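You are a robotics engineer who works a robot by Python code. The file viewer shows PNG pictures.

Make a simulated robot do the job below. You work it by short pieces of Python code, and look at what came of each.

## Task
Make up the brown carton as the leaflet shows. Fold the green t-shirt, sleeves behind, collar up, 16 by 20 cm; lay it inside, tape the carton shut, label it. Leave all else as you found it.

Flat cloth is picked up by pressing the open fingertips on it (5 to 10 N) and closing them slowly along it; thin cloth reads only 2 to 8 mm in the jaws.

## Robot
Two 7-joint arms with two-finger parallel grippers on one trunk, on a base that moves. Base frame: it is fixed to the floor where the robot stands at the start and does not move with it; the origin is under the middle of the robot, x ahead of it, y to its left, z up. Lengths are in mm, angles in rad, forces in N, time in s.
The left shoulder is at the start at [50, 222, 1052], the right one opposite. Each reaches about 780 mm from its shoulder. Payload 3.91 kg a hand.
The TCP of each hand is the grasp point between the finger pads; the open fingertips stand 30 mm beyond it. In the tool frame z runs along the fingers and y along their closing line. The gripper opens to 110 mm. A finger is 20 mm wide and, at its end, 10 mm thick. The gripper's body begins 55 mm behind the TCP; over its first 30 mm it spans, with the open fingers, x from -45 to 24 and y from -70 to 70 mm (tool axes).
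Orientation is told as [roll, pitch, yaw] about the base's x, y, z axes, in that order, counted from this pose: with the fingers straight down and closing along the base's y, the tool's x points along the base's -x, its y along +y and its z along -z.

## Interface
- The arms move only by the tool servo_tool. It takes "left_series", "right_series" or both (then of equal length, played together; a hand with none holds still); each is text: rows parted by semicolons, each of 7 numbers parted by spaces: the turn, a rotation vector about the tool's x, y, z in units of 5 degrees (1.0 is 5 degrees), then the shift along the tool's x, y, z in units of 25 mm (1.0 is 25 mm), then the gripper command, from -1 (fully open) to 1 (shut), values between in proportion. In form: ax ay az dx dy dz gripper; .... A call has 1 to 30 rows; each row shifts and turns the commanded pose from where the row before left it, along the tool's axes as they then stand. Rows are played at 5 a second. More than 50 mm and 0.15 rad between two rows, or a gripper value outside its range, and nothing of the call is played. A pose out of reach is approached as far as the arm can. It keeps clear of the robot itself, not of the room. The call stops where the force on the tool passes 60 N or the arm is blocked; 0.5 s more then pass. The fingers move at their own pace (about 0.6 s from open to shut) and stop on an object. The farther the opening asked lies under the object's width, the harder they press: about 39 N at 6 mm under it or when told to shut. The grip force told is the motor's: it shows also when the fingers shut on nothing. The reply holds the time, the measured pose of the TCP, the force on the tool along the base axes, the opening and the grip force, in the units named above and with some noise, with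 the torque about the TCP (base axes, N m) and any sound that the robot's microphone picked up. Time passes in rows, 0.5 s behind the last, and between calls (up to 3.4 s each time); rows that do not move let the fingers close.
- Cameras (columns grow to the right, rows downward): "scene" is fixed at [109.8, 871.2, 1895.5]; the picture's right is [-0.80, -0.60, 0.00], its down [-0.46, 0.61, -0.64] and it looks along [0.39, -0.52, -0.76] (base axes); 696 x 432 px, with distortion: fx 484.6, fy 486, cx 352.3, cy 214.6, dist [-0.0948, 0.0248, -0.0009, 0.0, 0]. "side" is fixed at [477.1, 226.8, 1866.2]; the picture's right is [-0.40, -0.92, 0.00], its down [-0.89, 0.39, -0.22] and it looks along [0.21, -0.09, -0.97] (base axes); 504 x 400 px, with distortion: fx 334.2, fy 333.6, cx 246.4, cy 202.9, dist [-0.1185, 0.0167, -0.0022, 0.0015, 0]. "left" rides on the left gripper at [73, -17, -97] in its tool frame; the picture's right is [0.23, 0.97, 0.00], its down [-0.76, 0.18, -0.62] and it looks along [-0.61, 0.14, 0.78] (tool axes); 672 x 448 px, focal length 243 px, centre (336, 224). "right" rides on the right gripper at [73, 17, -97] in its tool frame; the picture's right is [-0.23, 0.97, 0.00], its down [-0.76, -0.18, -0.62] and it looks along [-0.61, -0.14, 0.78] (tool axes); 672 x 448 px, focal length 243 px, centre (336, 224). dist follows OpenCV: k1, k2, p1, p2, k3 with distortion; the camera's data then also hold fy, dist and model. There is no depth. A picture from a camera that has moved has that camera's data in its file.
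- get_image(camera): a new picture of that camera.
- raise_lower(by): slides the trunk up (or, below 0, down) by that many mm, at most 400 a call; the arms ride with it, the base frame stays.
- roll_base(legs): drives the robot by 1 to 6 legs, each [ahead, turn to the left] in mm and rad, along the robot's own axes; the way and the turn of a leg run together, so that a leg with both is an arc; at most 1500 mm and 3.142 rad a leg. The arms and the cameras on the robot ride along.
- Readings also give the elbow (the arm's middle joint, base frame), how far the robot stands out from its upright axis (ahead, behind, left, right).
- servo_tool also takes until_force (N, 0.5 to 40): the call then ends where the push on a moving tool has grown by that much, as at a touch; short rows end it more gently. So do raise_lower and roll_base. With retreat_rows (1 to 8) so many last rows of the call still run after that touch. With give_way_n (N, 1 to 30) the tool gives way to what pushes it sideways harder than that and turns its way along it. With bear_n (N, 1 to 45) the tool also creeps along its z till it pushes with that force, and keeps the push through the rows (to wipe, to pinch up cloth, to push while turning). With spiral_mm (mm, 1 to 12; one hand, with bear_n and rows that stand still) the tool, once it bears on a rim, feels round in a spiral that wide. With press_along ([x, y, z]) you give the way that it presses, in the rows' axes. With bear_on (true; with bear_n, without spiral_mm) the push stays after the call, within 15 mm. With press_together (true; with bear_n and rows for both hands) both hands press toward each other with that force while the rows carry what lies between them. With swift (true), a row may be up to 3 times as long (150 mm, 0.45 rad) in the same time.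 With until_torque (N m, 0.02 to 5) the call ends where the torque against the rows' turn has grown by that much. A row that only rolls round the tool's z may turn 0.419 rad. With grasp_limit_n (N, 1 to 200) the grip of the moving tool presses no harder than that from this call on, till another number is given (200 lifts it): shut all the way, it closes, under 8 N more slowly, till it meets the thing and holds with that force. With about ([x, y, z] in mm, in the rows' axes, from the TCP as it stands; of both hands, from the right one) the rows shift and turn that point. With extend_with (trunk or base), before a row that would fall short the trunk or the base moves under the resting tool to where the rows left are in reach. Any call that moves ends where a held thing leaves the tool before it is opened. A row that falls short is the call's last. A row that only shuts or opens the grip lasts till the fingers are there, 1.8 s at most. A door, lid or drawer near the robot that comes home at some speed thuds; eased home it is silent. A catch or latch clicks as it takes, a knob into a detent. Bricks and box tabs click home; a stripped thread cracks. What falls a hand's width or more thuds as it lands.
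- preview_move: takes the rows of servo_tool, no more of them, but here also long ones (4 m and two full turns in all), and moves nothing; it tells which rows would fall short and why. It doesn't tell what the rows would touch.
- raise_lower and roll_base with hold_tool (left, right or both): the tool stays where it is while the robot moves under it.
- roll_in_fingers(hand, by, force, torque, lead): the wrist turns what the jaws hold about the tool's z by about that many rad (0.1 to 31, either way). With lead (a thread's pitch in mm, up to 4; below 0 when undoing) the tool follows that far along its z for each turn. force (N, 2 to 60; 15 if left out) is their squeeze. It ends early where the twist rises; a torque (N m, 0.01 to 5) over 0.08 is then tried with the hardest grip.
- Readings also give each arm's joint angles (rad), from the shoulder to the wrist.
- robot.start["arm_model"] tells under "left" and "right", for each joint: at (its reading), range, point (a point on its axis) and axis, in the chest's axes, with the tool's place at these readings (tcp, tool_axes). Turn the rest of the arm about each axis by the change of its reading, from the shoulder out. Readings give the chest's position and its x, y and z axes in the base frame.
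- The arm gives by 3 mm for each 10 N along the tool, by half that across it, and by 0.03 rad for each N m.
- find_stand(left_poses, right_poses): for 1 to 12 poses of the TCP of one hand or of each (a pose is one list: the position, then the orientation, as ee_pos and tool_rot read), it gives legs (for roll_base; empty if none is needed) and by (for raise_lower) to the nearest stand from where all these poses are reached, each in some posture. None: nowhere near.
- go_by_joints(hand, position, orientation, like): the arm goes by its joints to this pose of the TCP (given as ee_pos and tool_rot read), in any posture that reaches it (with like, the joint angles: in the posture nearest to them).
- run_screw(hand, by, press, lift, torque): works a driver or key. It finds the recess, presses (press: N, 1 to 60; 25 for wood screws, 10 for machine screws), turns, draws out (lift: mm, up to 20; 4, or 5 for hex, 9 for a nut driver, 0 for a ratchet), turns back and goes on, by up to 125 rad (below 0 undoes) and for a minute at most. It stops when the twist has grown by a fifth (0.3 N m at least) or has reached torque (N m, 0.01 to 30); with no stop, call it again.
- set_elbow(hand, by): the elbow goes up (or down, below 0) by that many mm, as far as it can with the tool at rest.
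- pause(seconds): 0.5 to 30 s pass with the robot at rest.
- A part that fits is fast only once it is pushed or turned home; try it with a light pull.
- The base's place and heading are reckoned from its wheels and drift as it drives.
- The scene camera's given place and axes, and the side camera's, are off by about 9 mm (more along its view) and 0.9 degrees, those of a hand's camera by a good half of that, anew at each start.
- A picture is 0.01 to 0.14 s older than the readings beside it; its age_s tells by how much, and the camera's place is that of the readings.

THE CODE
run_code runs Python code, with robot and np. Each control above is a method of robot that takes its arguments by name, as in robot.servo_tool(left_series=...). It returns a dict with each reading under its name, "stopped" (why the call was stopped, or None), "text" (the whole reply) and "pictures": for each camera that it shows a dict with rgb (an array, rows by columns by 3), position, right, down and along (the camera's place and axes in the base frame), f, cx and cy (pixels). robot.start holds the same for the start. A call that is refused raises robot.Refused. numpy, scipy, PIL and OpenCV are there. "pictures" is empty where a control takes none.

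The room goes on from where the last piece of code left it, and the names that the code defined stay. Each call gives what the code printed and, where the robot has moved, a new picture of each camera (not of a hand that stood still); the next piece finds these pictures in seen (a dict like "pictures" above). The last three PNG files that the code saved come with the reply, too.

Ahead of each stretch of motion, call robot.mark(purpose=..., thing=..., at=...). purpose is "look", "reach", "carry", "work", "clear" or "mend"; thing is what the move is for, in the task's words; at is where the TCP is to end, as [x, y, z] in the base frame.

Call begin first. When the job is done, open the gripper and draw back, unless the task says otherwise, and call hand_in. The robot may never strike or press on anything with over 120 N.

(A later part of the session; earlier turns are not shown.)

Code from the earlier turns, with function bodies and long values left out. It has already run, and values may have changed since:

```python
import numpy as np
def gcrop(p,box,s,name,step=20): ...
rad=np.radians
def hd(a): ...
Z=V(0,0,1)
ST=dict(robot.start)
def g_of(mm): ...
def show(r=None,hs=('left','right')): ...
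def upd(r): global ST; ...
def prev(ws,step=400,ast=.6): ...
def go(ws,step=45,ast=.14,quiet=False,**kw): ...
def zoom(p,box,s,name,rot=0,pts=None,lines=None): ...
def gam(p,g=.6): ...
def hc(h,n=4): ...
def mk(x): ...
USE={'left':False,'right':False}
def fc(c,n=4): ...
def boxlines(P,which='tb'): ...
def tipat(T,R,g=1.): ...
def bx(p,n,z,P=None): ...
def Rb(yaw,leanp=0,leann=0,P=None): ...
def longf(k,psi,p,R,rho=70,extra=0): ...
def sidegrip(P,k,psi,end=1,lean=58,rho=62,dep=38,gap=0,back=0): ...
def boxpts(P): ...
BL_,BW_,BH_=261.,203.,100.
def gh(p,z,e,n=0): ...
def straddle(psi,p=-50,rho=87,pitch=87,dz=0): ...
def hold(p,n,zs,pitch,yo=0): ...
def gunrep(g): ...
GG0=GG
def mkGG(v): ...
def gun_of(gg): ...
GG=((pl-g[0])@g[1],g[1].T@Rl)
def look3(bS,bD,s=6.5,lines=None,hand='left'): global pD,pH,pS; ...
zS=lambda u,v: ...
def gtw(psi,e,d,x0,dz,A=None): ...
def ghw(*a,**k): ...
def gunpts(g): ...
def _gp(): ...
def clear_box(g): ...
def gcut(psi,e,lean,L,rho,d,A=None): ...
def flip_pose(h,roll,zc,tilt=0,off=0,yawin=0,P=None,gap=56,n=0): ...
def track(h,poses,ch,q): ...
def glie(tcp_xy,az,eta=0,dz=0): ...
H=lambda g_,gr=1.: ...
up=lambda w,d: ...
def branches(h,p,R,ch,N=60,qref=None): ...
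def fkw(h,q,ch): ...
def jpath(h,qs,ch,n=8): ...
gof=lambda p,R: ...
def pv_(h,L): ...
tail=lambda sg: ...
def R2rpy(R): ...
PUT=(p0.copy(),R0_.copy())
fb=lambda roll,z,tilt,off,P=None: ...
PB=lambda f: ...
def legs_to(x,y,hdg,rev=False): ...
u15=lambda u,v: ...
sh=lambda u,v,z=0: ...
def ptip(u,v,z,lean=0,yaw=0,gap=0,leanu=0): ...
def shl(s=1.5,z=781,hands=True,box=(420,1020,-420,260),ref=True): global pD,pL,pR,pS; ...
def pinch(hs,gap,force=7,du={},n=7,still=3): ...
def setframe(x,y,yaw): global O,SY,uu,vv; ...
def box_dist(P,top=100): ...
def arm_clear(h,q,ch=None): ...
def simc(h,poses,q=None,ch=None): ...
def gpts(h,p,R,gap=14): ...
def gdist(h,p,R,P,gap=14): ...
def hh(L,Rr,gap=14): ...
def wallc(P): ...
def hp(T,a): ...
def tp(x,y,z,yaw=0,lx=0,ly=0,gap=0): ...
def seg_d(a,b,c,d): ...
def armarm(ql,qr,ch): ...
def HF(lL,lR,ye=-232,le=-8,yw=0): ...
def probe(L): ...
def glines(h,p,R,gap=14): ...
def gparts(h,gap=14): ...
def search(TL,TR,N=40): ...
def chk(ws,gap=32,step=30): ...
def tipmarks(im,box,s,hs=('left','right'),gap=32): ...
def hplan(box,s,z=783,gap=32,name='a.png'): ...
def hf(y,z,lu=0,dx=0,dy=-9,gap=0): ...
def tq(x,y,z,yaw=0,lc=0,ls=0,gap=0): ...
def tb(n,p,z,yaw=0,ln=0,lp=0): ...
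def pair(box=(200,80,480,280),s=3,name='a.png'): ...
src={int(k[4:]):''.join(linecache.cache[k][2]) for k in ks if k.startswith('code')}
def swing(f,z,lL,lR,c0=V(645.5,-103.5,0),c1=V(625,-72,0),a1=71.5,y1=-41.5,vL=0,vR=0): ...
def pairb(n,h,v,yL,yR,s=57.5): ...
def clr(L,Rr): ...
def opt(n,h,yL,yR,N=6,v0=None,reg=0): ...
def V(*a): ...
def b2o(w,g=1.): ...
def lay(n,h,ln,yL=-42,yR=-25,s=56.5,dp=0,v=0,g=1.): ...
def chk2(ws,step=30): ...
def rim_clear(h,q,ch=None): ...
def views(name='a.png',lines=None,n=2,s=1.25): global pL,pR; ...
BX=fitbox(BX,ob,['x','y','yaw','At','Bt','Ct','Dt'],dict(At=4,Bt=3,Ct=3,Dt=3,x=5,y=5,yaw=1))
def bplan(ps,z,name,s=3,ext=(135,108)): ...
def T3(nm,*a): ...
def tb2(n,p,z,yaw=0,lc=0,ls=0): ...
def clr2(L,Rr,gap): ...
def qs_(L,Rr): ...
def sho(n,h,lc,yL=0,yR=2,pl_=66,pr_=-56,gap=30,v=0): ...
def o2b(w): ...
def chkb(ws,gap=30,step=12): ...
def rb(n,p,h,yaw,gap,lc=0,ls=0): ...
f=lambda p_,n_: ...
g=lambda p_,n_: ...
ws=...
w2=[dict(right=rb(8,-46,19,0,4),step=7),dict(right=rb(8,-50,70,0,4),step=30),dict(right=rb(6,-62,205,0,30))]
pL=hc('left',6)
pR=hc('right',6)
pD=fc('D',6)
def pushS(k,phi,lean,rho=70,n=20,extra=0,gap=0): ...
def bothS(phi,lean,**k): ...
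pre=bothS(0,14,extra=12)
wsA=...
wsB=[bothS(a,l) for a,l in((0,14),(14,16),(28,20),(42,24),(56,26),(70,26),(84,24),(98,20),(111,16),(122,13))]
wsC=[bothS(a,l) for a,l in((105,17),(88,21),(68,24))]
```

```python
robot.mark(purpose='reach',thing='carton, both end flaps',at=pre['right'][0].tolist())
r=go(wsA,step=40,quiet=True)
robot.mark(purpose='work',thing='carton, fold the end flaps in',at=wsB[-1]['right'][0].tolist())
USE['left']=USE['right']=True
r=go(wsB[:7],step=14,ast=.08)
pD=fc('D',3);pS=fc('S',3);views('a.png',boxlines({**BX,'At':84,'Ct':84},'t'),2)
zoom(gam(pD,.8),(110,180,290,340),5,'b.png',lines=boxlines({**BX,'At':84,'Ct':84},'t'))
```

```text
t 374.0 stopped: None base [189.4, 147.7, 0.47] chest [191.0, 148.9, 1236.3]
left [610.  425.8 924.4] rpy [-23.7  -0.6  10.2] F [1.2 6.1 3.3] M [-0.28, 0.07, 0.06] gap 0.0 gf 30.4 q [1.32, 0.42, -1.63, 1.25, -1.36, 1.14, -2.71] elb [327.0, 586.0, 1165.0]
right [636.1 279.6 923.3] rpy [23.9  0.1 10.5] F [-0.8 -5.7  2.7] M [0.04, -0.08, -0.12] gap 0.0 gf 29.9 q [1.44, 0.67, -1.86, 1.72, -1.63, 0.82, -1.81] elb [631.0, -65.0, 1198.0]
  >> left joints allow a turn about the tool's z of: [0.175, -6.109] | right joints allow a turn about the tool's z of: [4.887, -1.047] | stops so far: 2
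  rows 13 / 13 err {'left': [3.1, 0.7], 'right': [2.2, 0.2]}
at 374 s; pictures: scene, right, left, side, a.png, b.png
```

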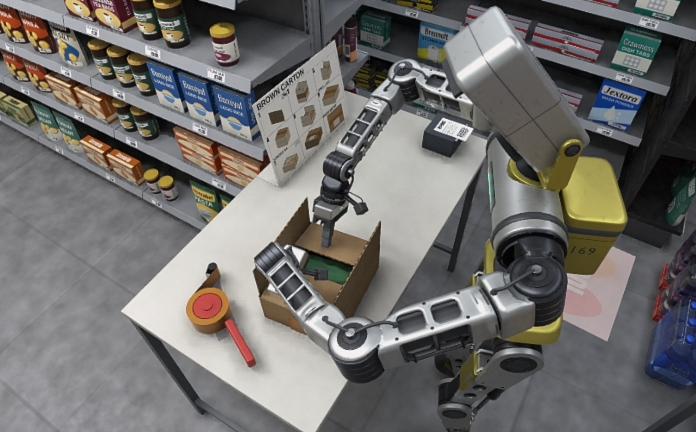

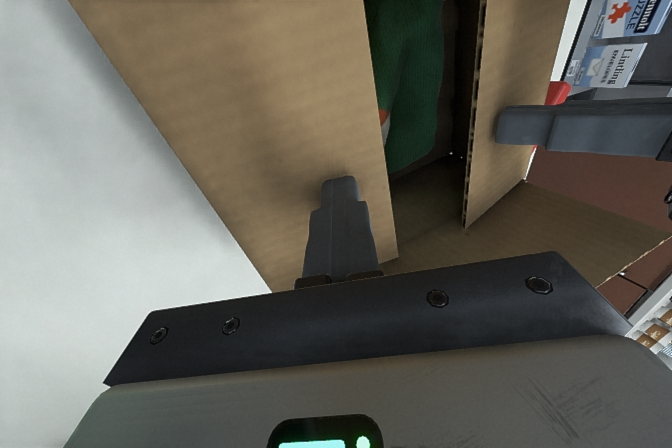

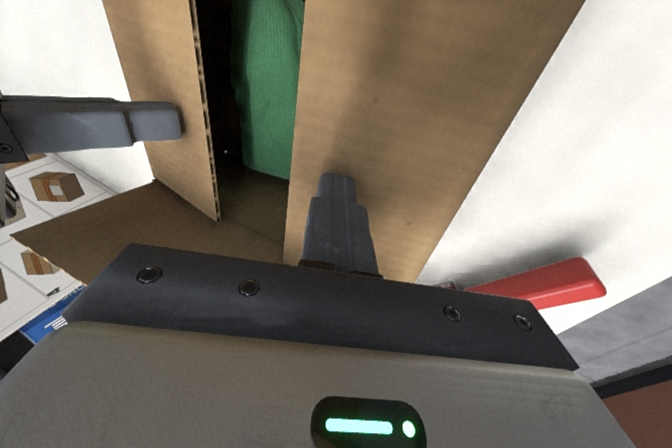

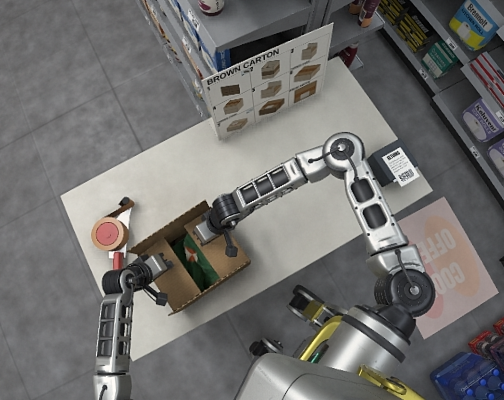

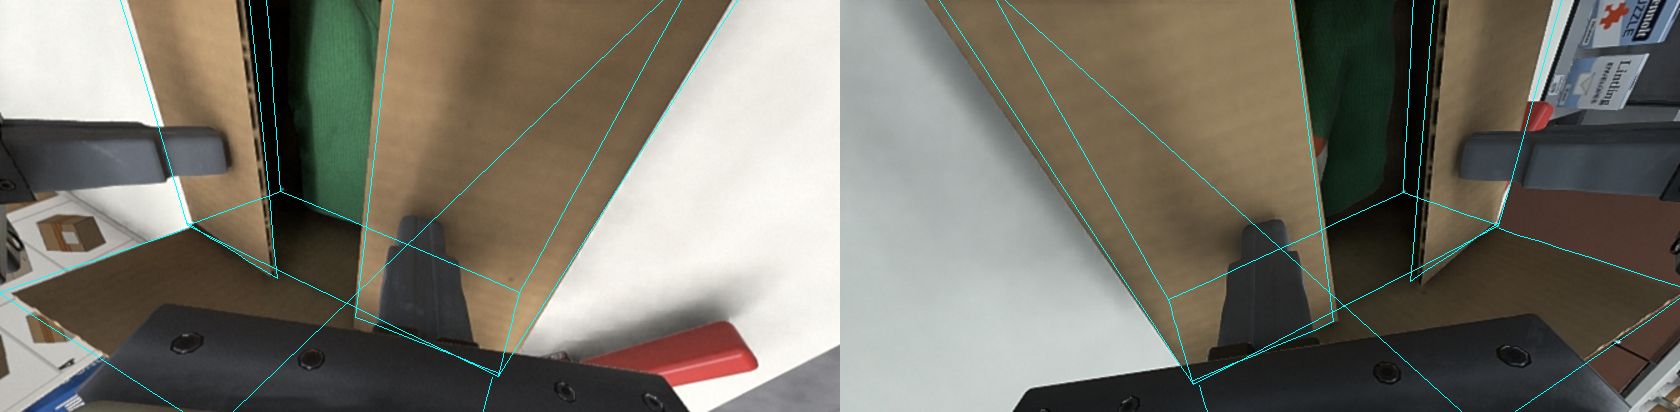

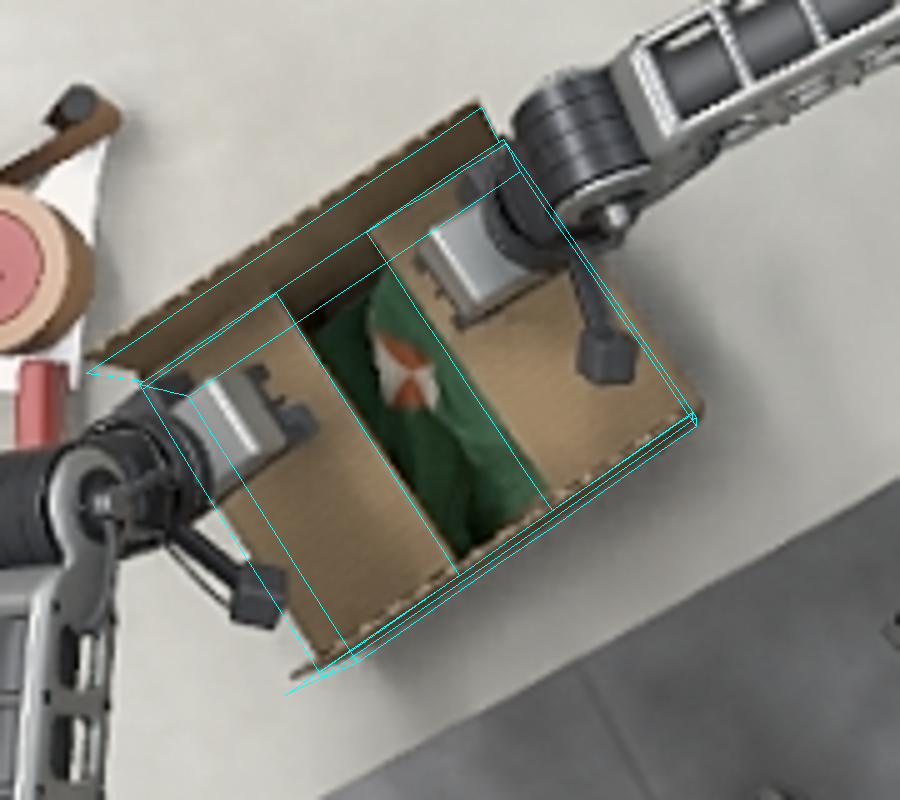

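```python
r=go(wsB[7:]+wsC,step=14,ast=.08)
RH=Rb(BX['yaw'],-4,10)
pre=sidegrip(BX,'B',0,gap=44,back=62)
ws=[dict(left=tipat(bx(100,25,70),Rb(BX['yaw']+12,28,0),g_of(10)),right=tipat(bx(-45,-5,58),Rb(BX['yaw'],-15,6),g_of(45))),
    dict(left=tipat(bx(150,60,104),Rb(BX['yaw']+55,45,0),g_of(30)),right=tipat(bx(0,-38,56),RH,g_of(90))),
    dict(left=pre,right=tipat(bx(0,-40,18),RH,g_of(90))),
    dict(left=sidegrip(BX,'B',0,gap=44,back=8),right=tipat(bx(0,-40,-2),RH,g_of(90)),step=16)]
print([round(hh(w['left'],w['right'],44)) for w in ws],[round(wallc(gpts('right',*o2b(w['right']),90))) for w in ws])
chk2(ws+[dict(left=sidegrip(BX,'B',a)) for a in(25,50,72)])
prev(ws+[dict(left=sidegrip(BX,'B',a)) for a in(25,50,72)])
print([round(hh(sidegrip(BX,'B',a),ws[-1]['right'],50)) for a in (0,25,50,72)])
```

```text
t 376.4 stopped: None base [189.4, 147.7, 0.47] chest [191.6, 149.3, 1236.2]
left [608.3 430.  938.1] rpy [-23.7  -0.3  10.3] F [2.2 3.6 0.1] M [-0.56, 0.45, -0.32] gap 0.0 gf 30.2 q [1.34, 0.44, -1.61, 1.27, -1.36, 1.17, -2.7] elb [324.0, 590.0, 1171.0]
right [636.7 275.6 938.4] rpy [23.7  0.2 10.4] F [-0.5 -0.4 -2.4] M [0.12, 0.0, -0.31] gap 0.0 gf 30.2 q [1.46, 0.7, -1.83, 1.75, -1.62, 0.85, -1.81] elb [631.0, -72.0, 1204.0]
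  >> left joints allow a turn about the tool's z of: [0.175, -6.109] | right joints allow a turn about the tool's z of: [4.712, -1.047] | stops so far: 2
  rows 10 / 10 err {'left': [0.5, 0.4], 'right': [0.7, 0.3]}
[87, 113, 112, 83] [7, 52, 39, 19]
err 0.0 arms (275, 103) box 129 119 [ 1.4  0.5 -1.6  1.2 -1.2  1.3 -2.6] [ 1.5  0.5 -1.8  1.7 -1.5  1.1 -1.8]
err 0.0 arms (273, 113) box 185 122 [ 1.4  0.4 -1.5  0.7 -0.9  1.5 -2.3] [ 1.6  0.3 -1.8  1.5 -1.4  1.3 -1.7]
err 29.6 arms (271, 96) box 162 84 [ 1.3  0.3 -1.4  0.4 -0.8  1.6 -1.8] [ 1.5  0.2 -1.9  1.5 -1.4  1.2 -1.7]
err 27.4 arms (238, 74) box 120 64 [ 1.3  0.2 -1.4  0.4 -0.8  1.5 -1.8] [ 1.5  0.2 -1.9  1.4 -1.4  1.2 -1.7]
err 0.0 arms (237, 71) box 107 64 [ 1.1  0.5 -1.3  0.9 -0.8  1.1 -2.1] [ 1.5  0.2 -1.9  1.4 -1.4  1.2 -1.7]
err 0.0 arms (247, 68) box 94 64 [ 0.9  0.6 -1.2  1.2 -0.8  0.9 -2.6] [ 1.5  0.2 -1.9  1.4 -1.4  1.2 -1.7]
err 3.2 arms (272, 68) box 93 64 [ 0.6  0.5 -0.8  1.1 -0.8  0.9 -3. ] [ 1.5  0.2 -1.9  1.4 -1.4  1.2 -1.7]
9 rows: left hand would fall short: row 4, 5, 6 (row 4: the arm is stretched; short by 4.0 mm and 0.052 rad; another posture of the arm reaches the last pose; with extend_with the robot looks for a place from which the rows are in reach)
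[77, 62, 68, 63]
at 376 s; pictures: scene, right, left, side
```

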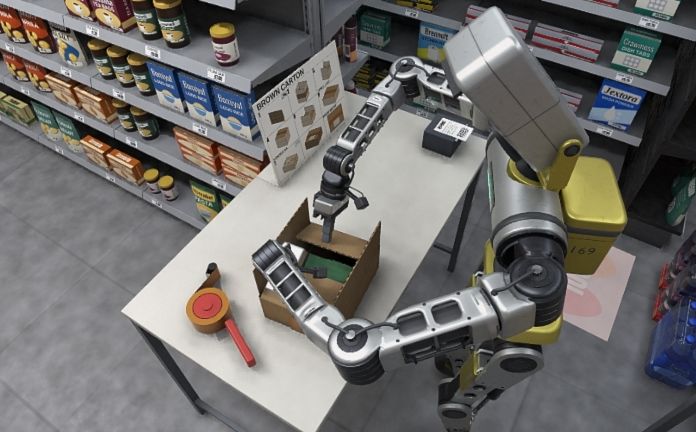

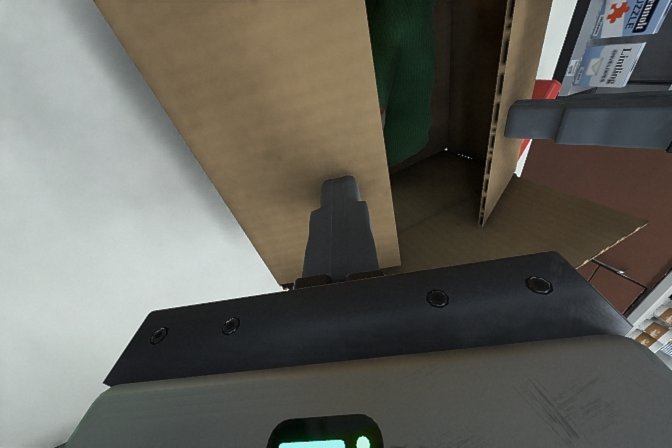

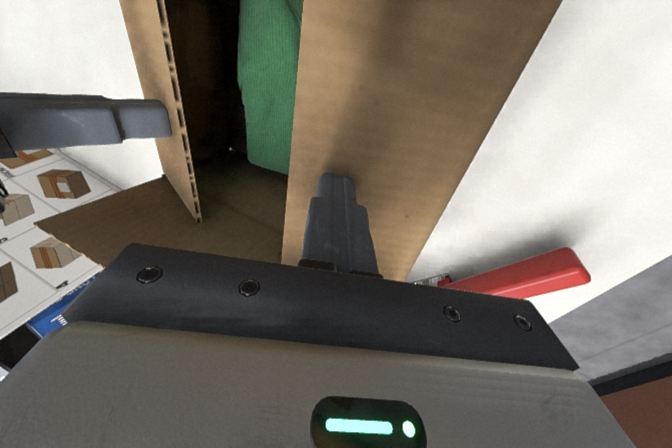

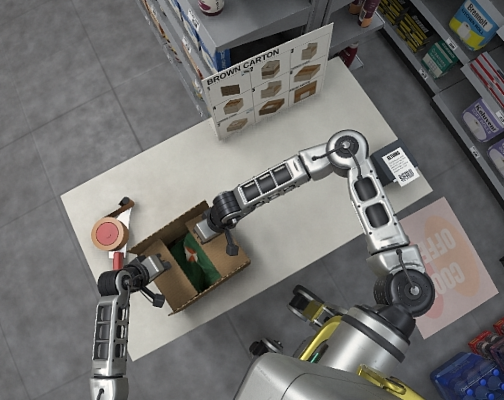

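```python
robot.mark(purpose='reach',thing='carton, far long flap',at=sidegrip(BX,'B',0)[0].tolist())
r=upd(robot.raise_lower(by=-125,hold_tool='both'));show(r)
USE['left']=USE['right']=False
chk2(ws+[dict(left=sidegrip(BX,'B',a)) for a in(25,50,72)])
prev(ws+[dict(left=sidegrip(BX,'B',a)) for a in(25,50,72)])
```

```text
t 378.8 stopped: None base [189.4, 147.7, 0.47] chest [191.4, 149.2, 1111.8]
left [608.1 430.1 939.3] rpy [-23.7  -0.4  10.3] F [2.  2.8 0.3] M [-0.57, 0.09, -0.11] gap 0.0 gf 30.5 q [1.57, 0.48, -1.56, 1.37, -1.23, 1.35, -2.59] elb [322.0, 602.0, 1111.0]
right [637.3 275.9 939. ] rpy [23.7  0.2 10.4] F [ 0.5 -0.4 -2.7] M [0.28, 0.07, -0.23] gap 0.0 gf 30.2 q [1.72, 0.74, -1.75, 1.84, -1.4, 1.06, -1.79] elb [628.0, -85.0, 1142.0]
  >> stops so far: 2
err 0.0 arms (275, 103) box 129 119 [ 1.6  0.5 -1.5  1.3 -1.1  1.4 -2.5] [ 1.8  0.6 -1.7  1.7 -1.2  1.3 -1.8]
err 0.0 arms (273, 113) box 173 122 [ 1.6  0.5 -1.5  0.8 -0.8  1.6 -2.1] [ 1.8  0.3 -1.7  1.5 -1.2  1.4 -1.7]
err 15.3 arms (282, 108) box 128 84 [ 1.5  0.3 -1.4  0.4 -0.7  1.7 -1.7] [ 1.7  0.3 -1.8  1.5 -1.2  1.4 -1.7]
err 11.6 arms (239, 95) box 76 64 [ 1.5  0.  -1.5  0.1 -0.7  1.8 -1.8] [ 1.7  0.3 -1.8  1.5 -1.2  1.3 -1.7]
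err 210.5 arms (56, -18) box 11 64 [ 1.4 -0.4 -1.6  0.1 -0.8  2.  -3. ] [ 1.7  0.3 -1.8  1.5 -1.2  1.3 -1.7]
err 224.6 arms (65, -10) box -93 64 [ 1.2 -0.4 -1.7  0.1 -0.9  2.  -3. ] [ 1.7  0.3 -1.8  1.5 -1.2  1.3 -1.7]
err 595.3 arms (390, 325) box 129 64 [ 0.2 -0.4 -2.2  0.1 -1.5  2.  -3. ] [ 1.7  0.3 -1.8  1.5 -1.2  1.3 -1.7]
9 rows: left hand would fall short: row 5, 6 (row 5: the arm is stretched; short by 17.0 mm and 0.244 rad; another posture of the arm reaches the last pose; with extend_with the robot looks for a place from which the rows are in reach)
at 379 s; pictures: scene, side
```

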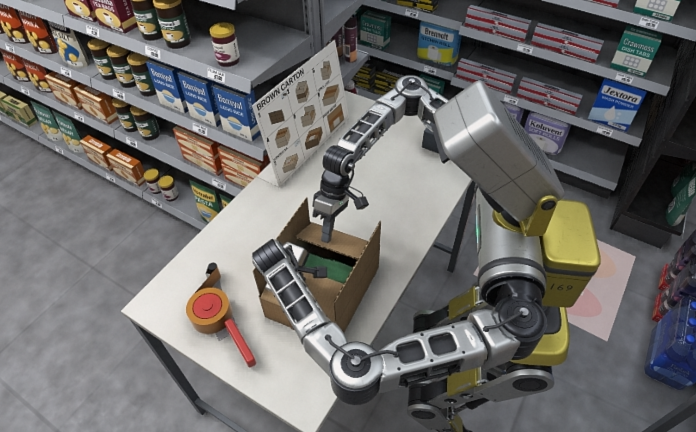

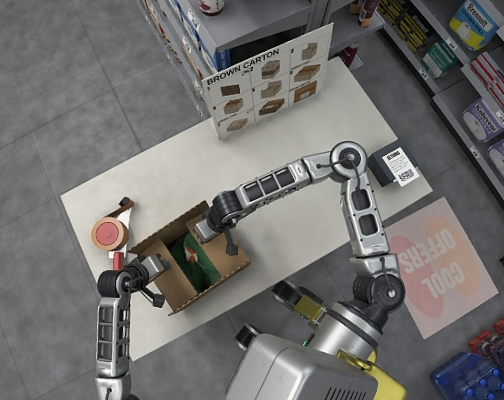

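```python
GGfit=GG;GG=GG0
AN=bx(132,-8,-17)
TAPE=[(-175,-48,105),(-140,-50,105),(-140,6,103),(-130,16.5,97),(-118,10.5,92),(-40,11,78),(40,10.6,68),(110,9.8,58),(120,20,30),(136,18,24),(150,1,23),(141,-15,24),(166,-42,26,3)]
TW=[(-20,34,0,61,92,-8),(-40,44,0,61,70,-29),(-58,52,0,62,52,-42),(-66,54,0,68,41,-42)]
def wristof(w): return w[0]-190*w[1][:,2]
for nm,w in (('start',gh(*TAPE[1])),('mid',gh(*TAPE[6])),('end',gh(*TAPE[-2])),('twist',H(gcut(*TW[-1]))),('put',PUT)):
    print(nm,'tcp',w[0].round(),'wrist',wristof(w).round(),'z',w[1][:,2].round(2).tolist(),'x',w[1][:,0].round(2).tolist())
qput=V(1.21,.98,-1.37,1.09,-1.46,.88,2.67)
for base in((189.4,147.7,12),(189.4,147.7,4),(140,140,4)):
  for zc in(1111,1200):
    ch=(base[0]+2,base[1]+1,zc,base[2])
    w1,q1,e1=track('left',[sidegrip(BX,'B',0,back=62),sidegrip(BX,'B',0),sidegrip(BX,'B',35),sidegrip(BX,'B',72)],ch,V(1.5,.5,-1.5,1,-.8,1.5,-1.8))
    w2,q2,e2=track('left',[PUT,(PUT[0]+150*Z,PUT[1]),gh(200,90,80,10),gh(60,90,92,45),gh(-110,75,102,45)]+[gh(*t) for t in TAPE],ch,qput)
    w3,q3,e3=track('left',[gh(*TAPE[-1])]+[H(gcut(*t)) for t in TW],ch,q2[-1])
    w4,q4,e4=track('right',[tipat(bx(0,-40,-2),RH),longf('D',0,0,Rb(10,-20,0),rho=78),longf('D',86,0,Rb(10,-20,0),rho=78),straddle(45),straddle(88),hold(-50,4,3,36,15),hold(-50,-80,2,36,13)],ch,np.array(ST['right_joint angles']))
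    print(base,zc,'far',round(w1,1),q1[-1].round(1),'tape',round(w2,1),'twist',round(w3,1),q3[-1].round(1),'right',round(w4,1))
```

```text
start tcp [ 633.  124. 1024.] wrist [ 496.   67. 1142.] z [0.72, 0.3, -0.62] x [0.67, -0.08, 0.74]
mid tcp [ 577.  431. 1098.] wrist [ 425.  450. 1211.] z [0.8, -0.1, -0.6] x [0.58, 0.4, 0.71]
end tcp [535. 657. 984.] wrist [ 372.  741. 1033.] z [0.86, -0.44, -0.26] x [0.51, 0.8, 0.31]
twist tcp [624. 578. 998.] wrist [ 601.  738. 1096.] z [0.12, -0.85, -0.52] x [0.73, -0.28, 0.62]
put tcp [690. 598. 827.] wrist [597. 635. 989.] z [0.49, -0.19, -0.85] x [-0.79, 0.32, -0.52]
(189.4, 147.7, 12) 1111 far 0.0 [ 0.3  1.1 -0.5  1.7 -0.7  0.7 -2.8] tape 0.0 twist 0.0 [ 1.4  0.9 -1.2  0.9 -0.7  1.7 -0.8] right 0.0
(189.4, 147.7, 12) 1200 far 0.0 [ 0.2  0.8 -0.3  1.5 -0.9  0.9 -2.9] tape 10.6 twist 0.0 [ 1.2  0.9 -1.3  0.8 -0.7  1.6 -1. ] right 3.5
(189.4, 147.7, 4) 1111 far 3.3 [-0.1  1.3 -0.2  1.8 -0.4  0.6 -3. ] tape 0.0 twist 0.0 [ 1.2  1.2 -1.1  1.1 -0.7  1.7 -0.8] right 0.0
(189.4, 147.7, 4) 1200 far 0.0 [-0.1  0.8 -0.1  1.6 -0.8  0.8 -2.9] tape 16.8 twist 0.0 [ 1.   1.2 -1.1  1.  -0.7  1.6 -1. ] right 3.4
(140, 140, 4) 1111 far 0.0 [ 0.2  1.2 -0.4  1.6 -0.5  0.7 -2.9] tape 0.0 twist 0.0 [ 1.4  1.  -1.2  0.7 -0.8  1.8 -0.9] right 28.7
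(140, 140, 4) 1200 far 0.0 [ 0.1  0.8 -0.2  1.4 -0.8  0.9 -2.9] tape 0.0 twist 0.0 [ 1.2  0.9 -1.3  0.6 -0.7  1.7 -1.1] right 56.7
at 379 s; pictures: none, as the robot has not moved
```

```python
import inspect
print(src[55][:1500]); print('-----'); print(src[54][:1500])
show()
pS=fc('S',4);pD=fc('D',4)
zoom(gam(pS),(200,100,480,380),3.2,'a.png',lines=boxlines({**BX,'Bt':0,'Dt':0,'At':65,'Ct':65},'t'))
zoom(gam(pD),(60,130,320,380),3.5,'b.png',lines=boxlines({**BX,'Bt':0,'Dt':0,'At':65,'Ct':65},'t'))
views('c.png')
print(BX)
for w in ws: print({k:(np.round(v[0]),np.round(np.degrees(R2rpy(v[1]))),v[2] if len(v)>2 else None) if k in('left','right') else v for k,v in w.items()})
```

```text
robot.mark(purpose='work',thing='brown carton',at=[float(v) for v in sidegrip(BX2,'B',70)[0]])
r=go([{'left':sidegrip(BX,'B',2),'n':2,'gnow':1},{'left':sidegrip(mid,'B',8),'n':2},{'left':sidegrip(BX2,'B',18),'n':2}]+[{'left':sidegrip(BX2,'B',a)} for a in (26,34,42,50,57,64,70)]);show(hs=['right'])
BX={**BX2,'Bt':70,'Dt':0,'At':90,'Ct':90}
Sa=fc('S',2);Da=fc('D',2);zoom(gam(Sa),(250,130,450,370),3,'a.png',lines=boxlines(BX))

-----

r=go(ws)
La=hc('left',2);zoom(gam(La),(150,0,560,300),2.5,'a.png',lines=boxlines({**BX,'Bt':2},'t'))

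t 378.8 stopped: None base [189.4, 147.7, 0.47] chest [191.4, 149.2, 1111.8]
left [608.1 430.1 939.3] rpy [-23.7  -0.4  10.3] F [2.  2.8 0.3] M [-0.57, 0.09, -0.11] gap 0.0 gf 30.5 q [1.57, 0.48, -1.56, 1.37, -1.23, 1.35, -2.59] elb [322.0, 602.0, 1111.0]
right [637.3 275.9 939. ] rpy [23.7  0.2 10.4] F [ 0.5 -0.4 -2.7] M [0.28, 0.07, -0.23] gap 0.0 gf 30.2 q [1.72, 0.74, -1.75, 1.84, -1.4, 1.06, -1.79] elb [628.0, -85.0, 1142.0]
  >> stops so far: 2
{'x': np.float64(602.9399343663271), 'y': np.float64(349.22269917477394), 'z': 783.5, 'yaw': np.float64(10.397324232043545), 'th': 90.0, 'At': np.float64(-1.953764658712), 'Ct': np.float64(0.44972326330448603), 'Bt': np.float64(2.334821191595965), 'Dt': np.float64(-0.5999112316834967), 'rx': 0, 'ry': 0, 'FL': 99.5, 'H': 100.0, 'L': 261.0, 'W': 203.0}
{'left': (array([607., 465., 978.]), array([-27.,   6.,  21.]), 0.8181818181818181), 'right': (array([610., 297., 968.]), array([15.,  6., 12.]), 0.18181818181818177)}
{'left': (array([ 631.,  527., 1007.]), array([-30.,  35.,  56.]), 0.4545454545454546), 'right': (array([571., 341., 967.]), array([ 4., 10., 11.]), -0.6363636363636365)}
{'left': (array([673., 530., 996.]), array([  0.,  58., 100.]), 0.19999999999999996), 'right': (array([569., 341., 929.]), array([ 4., 10., 11.]), -0.6363636363636365)}
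{'left': (array([681., 485., 968.]), array([  0.,  58., 100.]), 0.19999999999999996), 'right': (array([569., 341., 909.]), array([ 4., 10., 11.]), -0.6363636363636365), 'step': 16}
at 379 s; pictures: a.png, b.png, c.png
```

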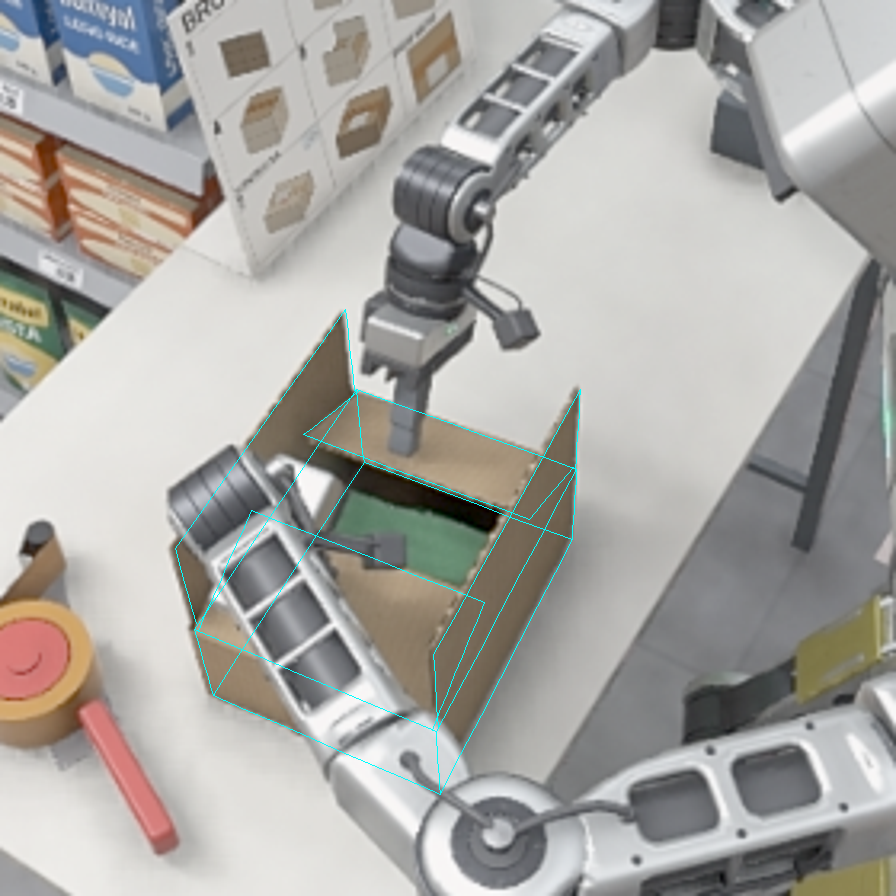

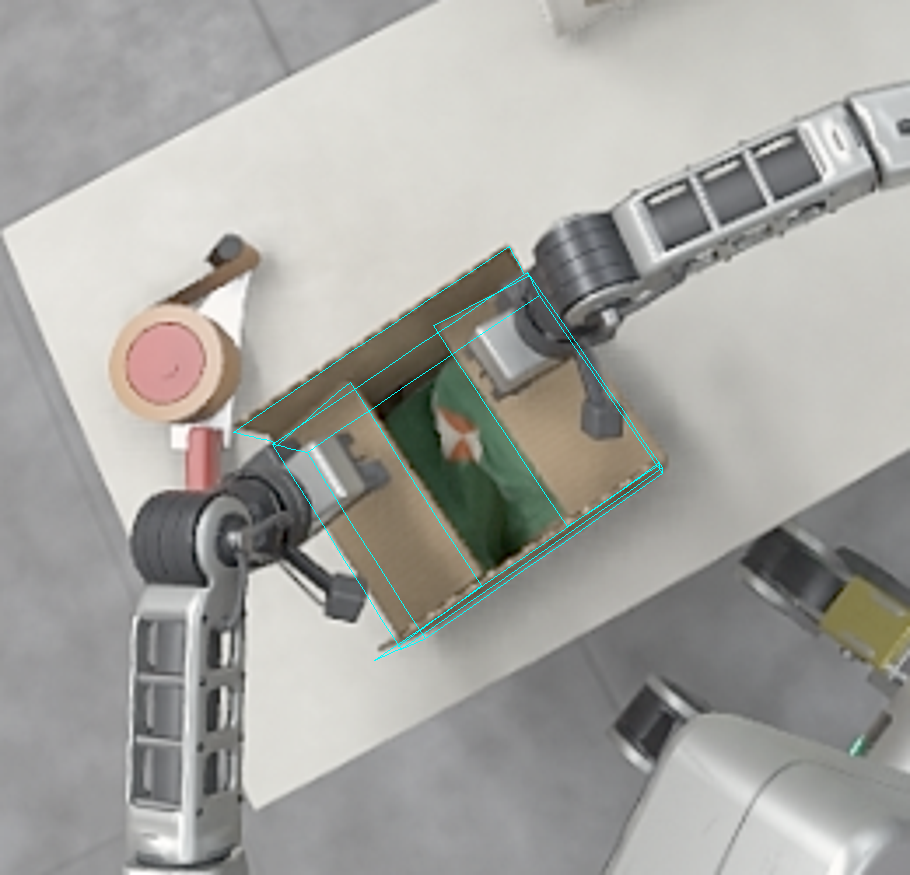

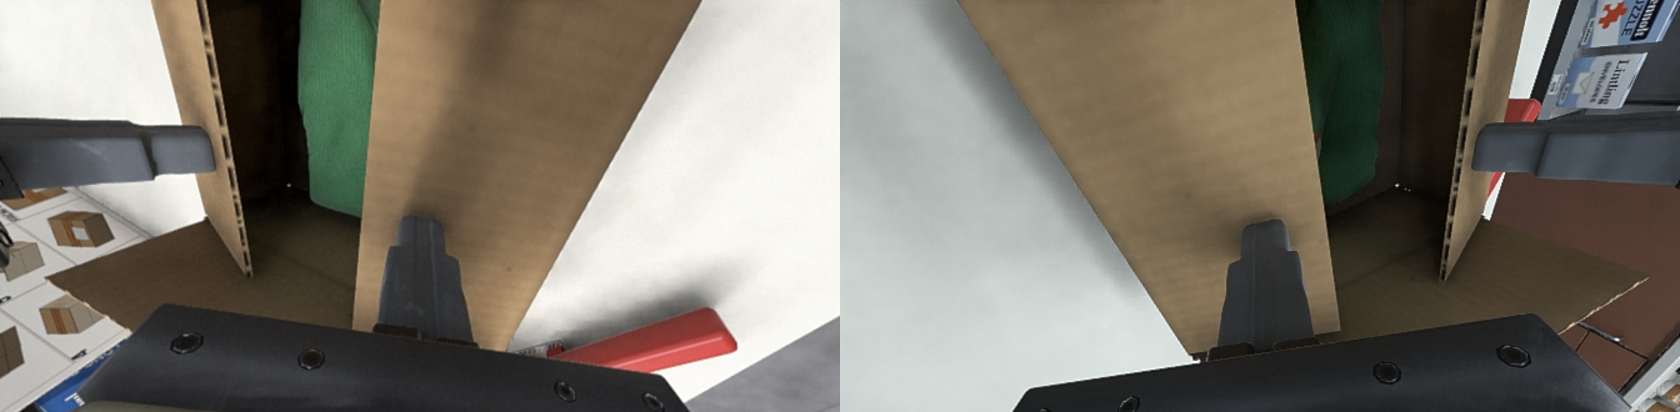

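```python
robot.mark(purpose='reach',thing='brown carton (far long flap)',at=[float(v) for v in sidegrip(BX,'B',0,gap=44,back=8)[0]])
r=upd(robot.roll_base(legs=[[0,-0.262]],hold_tool='both'));show(r)
USE['left']=USE['right']=False
pS=fc('S',4);pD=fc('D',4)
L_=boxlines({**BX,'Bt':0,'Dt':0,'At':65,'Ct':65},'t')
views('c.png',lines=L_)
prev(ws)
```

```text
t 381.9 stopped: None base [191.2, 147.8, 0.211] chest [191.6, 149.2, 1111.8]
left [609.2 428.4 938.4] rpy [-23.8  -0.4   9.7] F [0.9 1.1 1.6] M [-0.18, 0.16, 0.02] gap 0.0 gf 30.4 q [1.55, 0.92, -1.54, 1.68, -1.27, 1.31, -2.46] elb [339.0, 637.9, 1108.0]
right [637.3 273.5 938.2] rpy [23.8  0.1 10.3] F [ 0.1 -0.6 -2. ] M [0.08, -0.16, -0.2] gap 0.0 gf 30.2 q [1.65, 0.36, -1.68, 1.56, -1.34, 1.11, -1.96] elb [583.0, -82.0, 1133.0]
  >> stops so far: 2
6 rows: every row is in reach
at 382 s; pictures: scene, side, c.png
```

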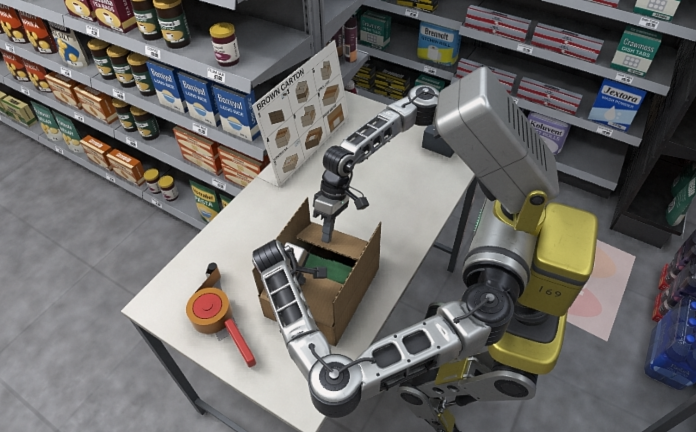

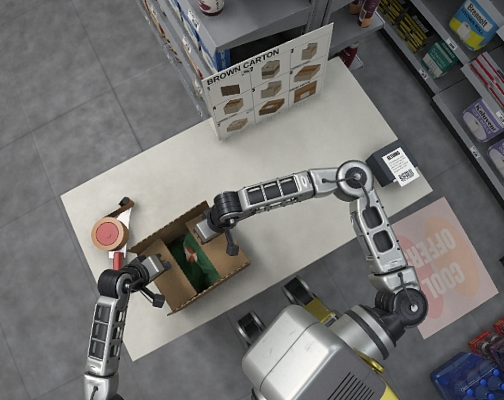

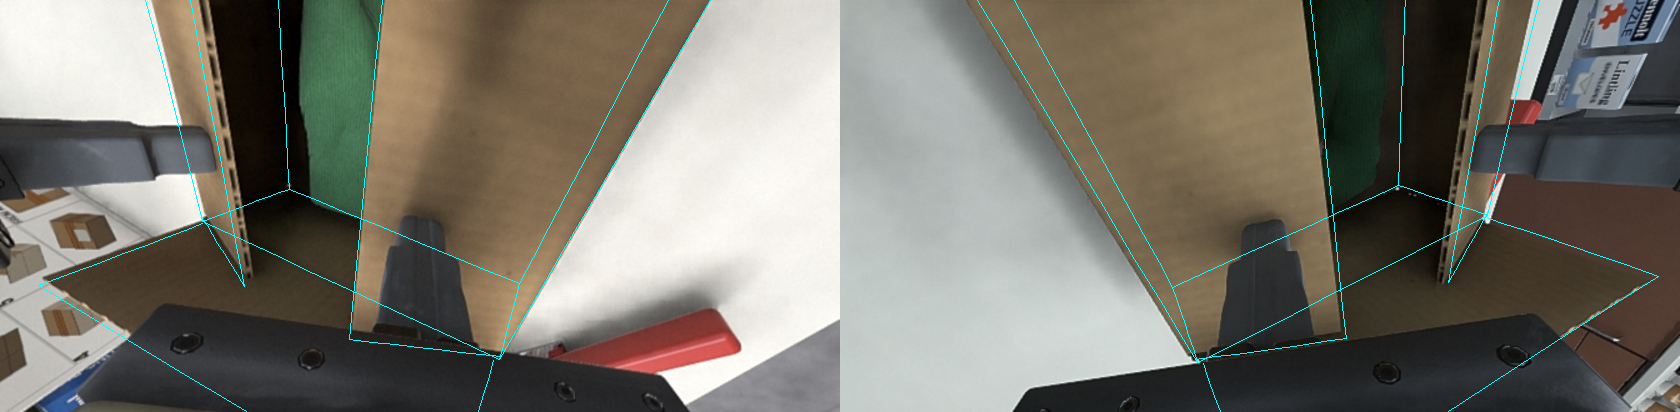

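```python
r=go(ws)
L_=boxlines({**BX,'Bt':2,'Dt':0,'At':90,'Ct':90},'t')
pL=hc('left',3);pR=hc('right',3)
zoom(gam(pL),(150,0,560,300),2.5,'a.png',lines=L_)
zoom(gam(pR),(50,0,620,330),1.8,'b.png',lines=L_)
```

```text
t 385.8 stopped: None base [191.2, 147.8, 0.211] chest [191.4, 149.1, 1112.0]
left [680.8 485.2 967.5] rpy [ -0.2  58.2 100.4] F [2.6 1.4 2. ] M [0.06, 0.33, -0.22] gap 44.1 gf 0.1 q [1.44, 0.82, -1.5, 1.01, -0.62, 1.39, -1.53] elb [364.0, 621.0, 1086.0]
right [568.9 340.5 910.9] rpy [ 4.   9.8 10.9] F [ 0.9 -1.2  1.9] M [0.04, 0.08, -0.25] gap 89.3 gf 0.1 q [1.67, -0.1, -1.76, 1.22, -1.22, 1.4, -1.86] elb [563.0, 51.0, 1137.0]
  >> left joints allow a turn about the tool's z of: [1.571, -4.887] | right joints allow a turn about the tool's z of: [5.236, -1.047] | stops so far: 2
  rows 17 / 17 err {'left': [0.4, 0.3], 'right': [2.0, 0.3]}
at 386 s; pictures: scene, right, left, side, a.png, b.png
```

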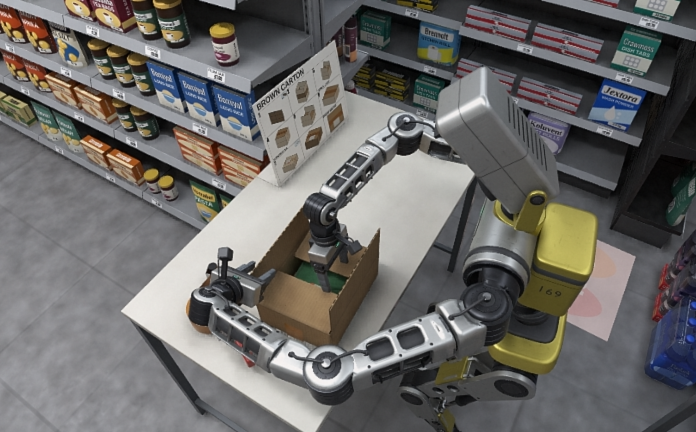

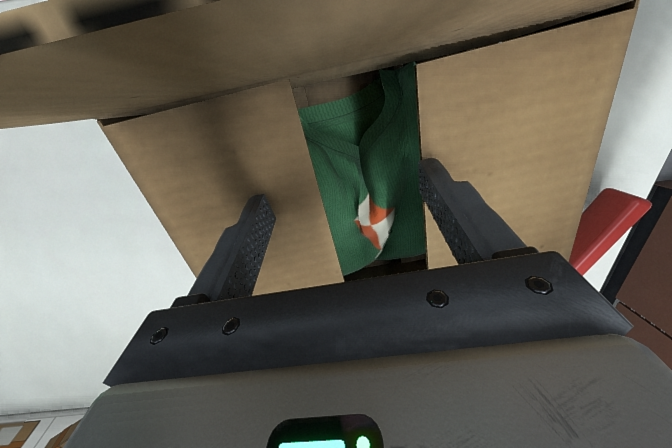

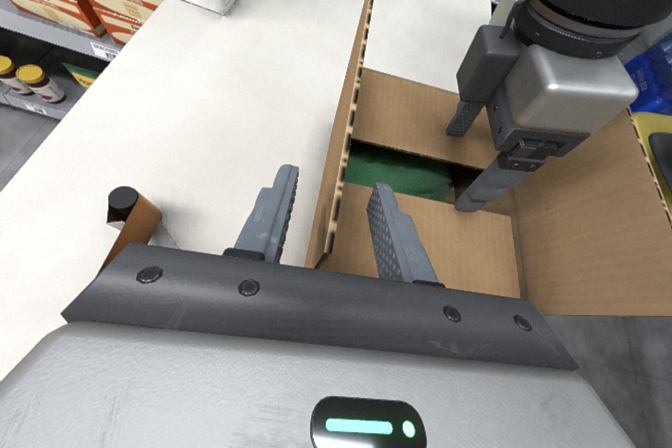

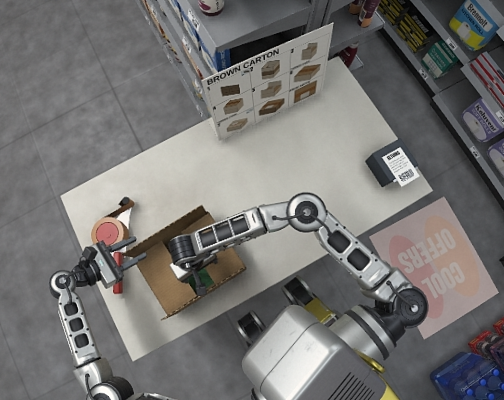

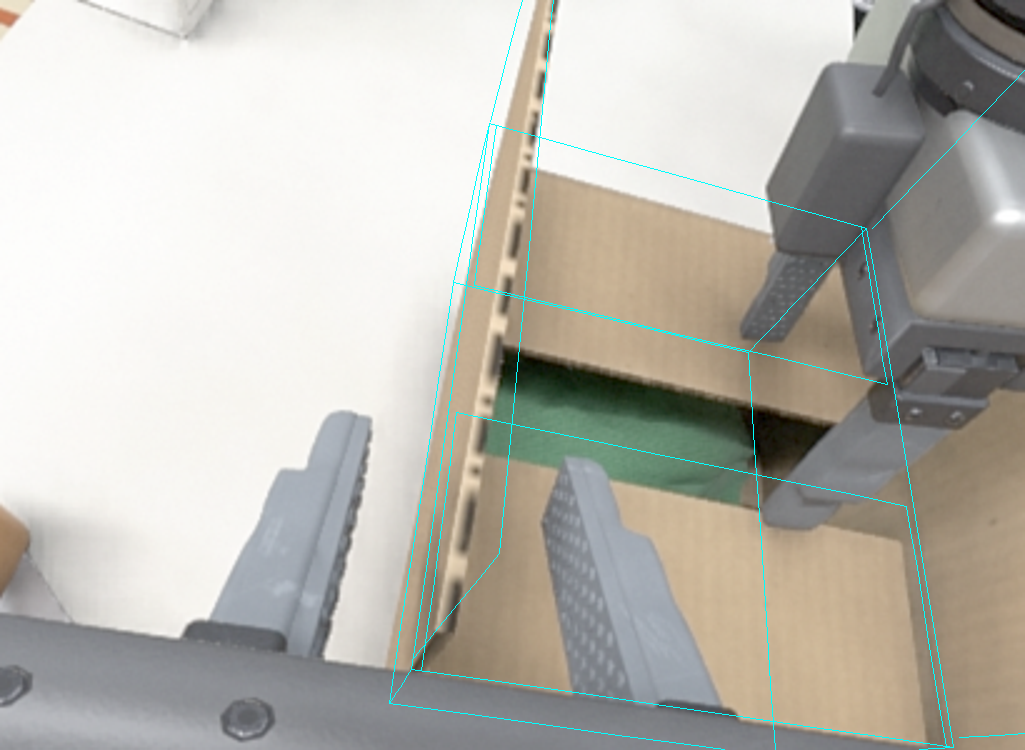

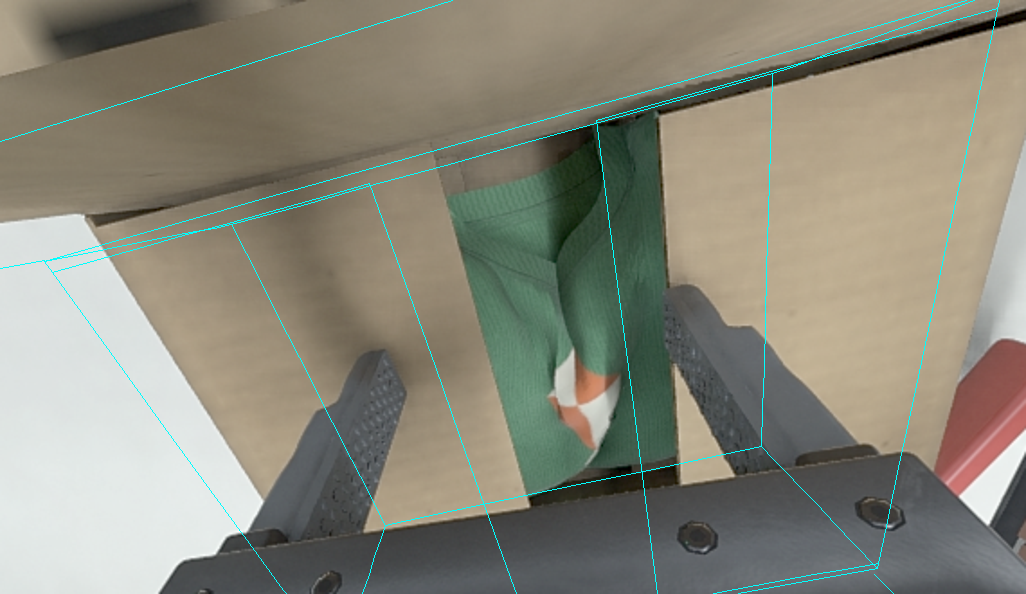

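```python
P0={**BX,'Bt':2,'Dt':0,'At':90,'Ct':90}
o=boxpts(P0);M=np.c_[hd(BX['yaw']+90),hd(BX['yaw']),Z]
for k,v in o.items():
    if 'b' not in k[1:2]: print(k,((v-bx(0,0,0))@M).round(),end=' | ')
pS=fc('S',6);pD=fc('D',6)
gcrop(gam(pS),(245,185,395,350),6,'a.png',10);gcrop(gam(pD),(120,190,260,330),6,'b.png',10)
```

```text
ABl [ 130.  101. -100.] | ABu [130. 101.   0.] | BCl [-130.  101. -100.] | BCu [-130.  101.    0.] | CDl [-130. -101. -100.] | CDu [-130. -101.    0.] | DAl [ 130. -101. -100.] | DAu [ 130. -101.    0.] | At0 [ 32. -98.   0.] | At1 [32. 98.  0.] | Ath0 [131. -98.   0.] | Ath1 [131.  98.   0.] | Bt0 [127.  98. 102.] | Bt1 [-127.   98.  102.] | Bth0 [127. 101.   3.] | Bth1 [-127.  101.    3.] | Ct0 [-31.  98.   0.] | Ct1 [-31. -98.   0.] | Cth0 [-130.   98.    0.] | Cth1 [-130.  -98.    0.] | Dt0 [-127. -101.  102.] | Dt1 [ 127. -101.  102.] | Dth0 [-127. -101.    3.] | Dth1 [ 127. -101.    3.] |
at 386 s; pictures: a.png, b.png
```

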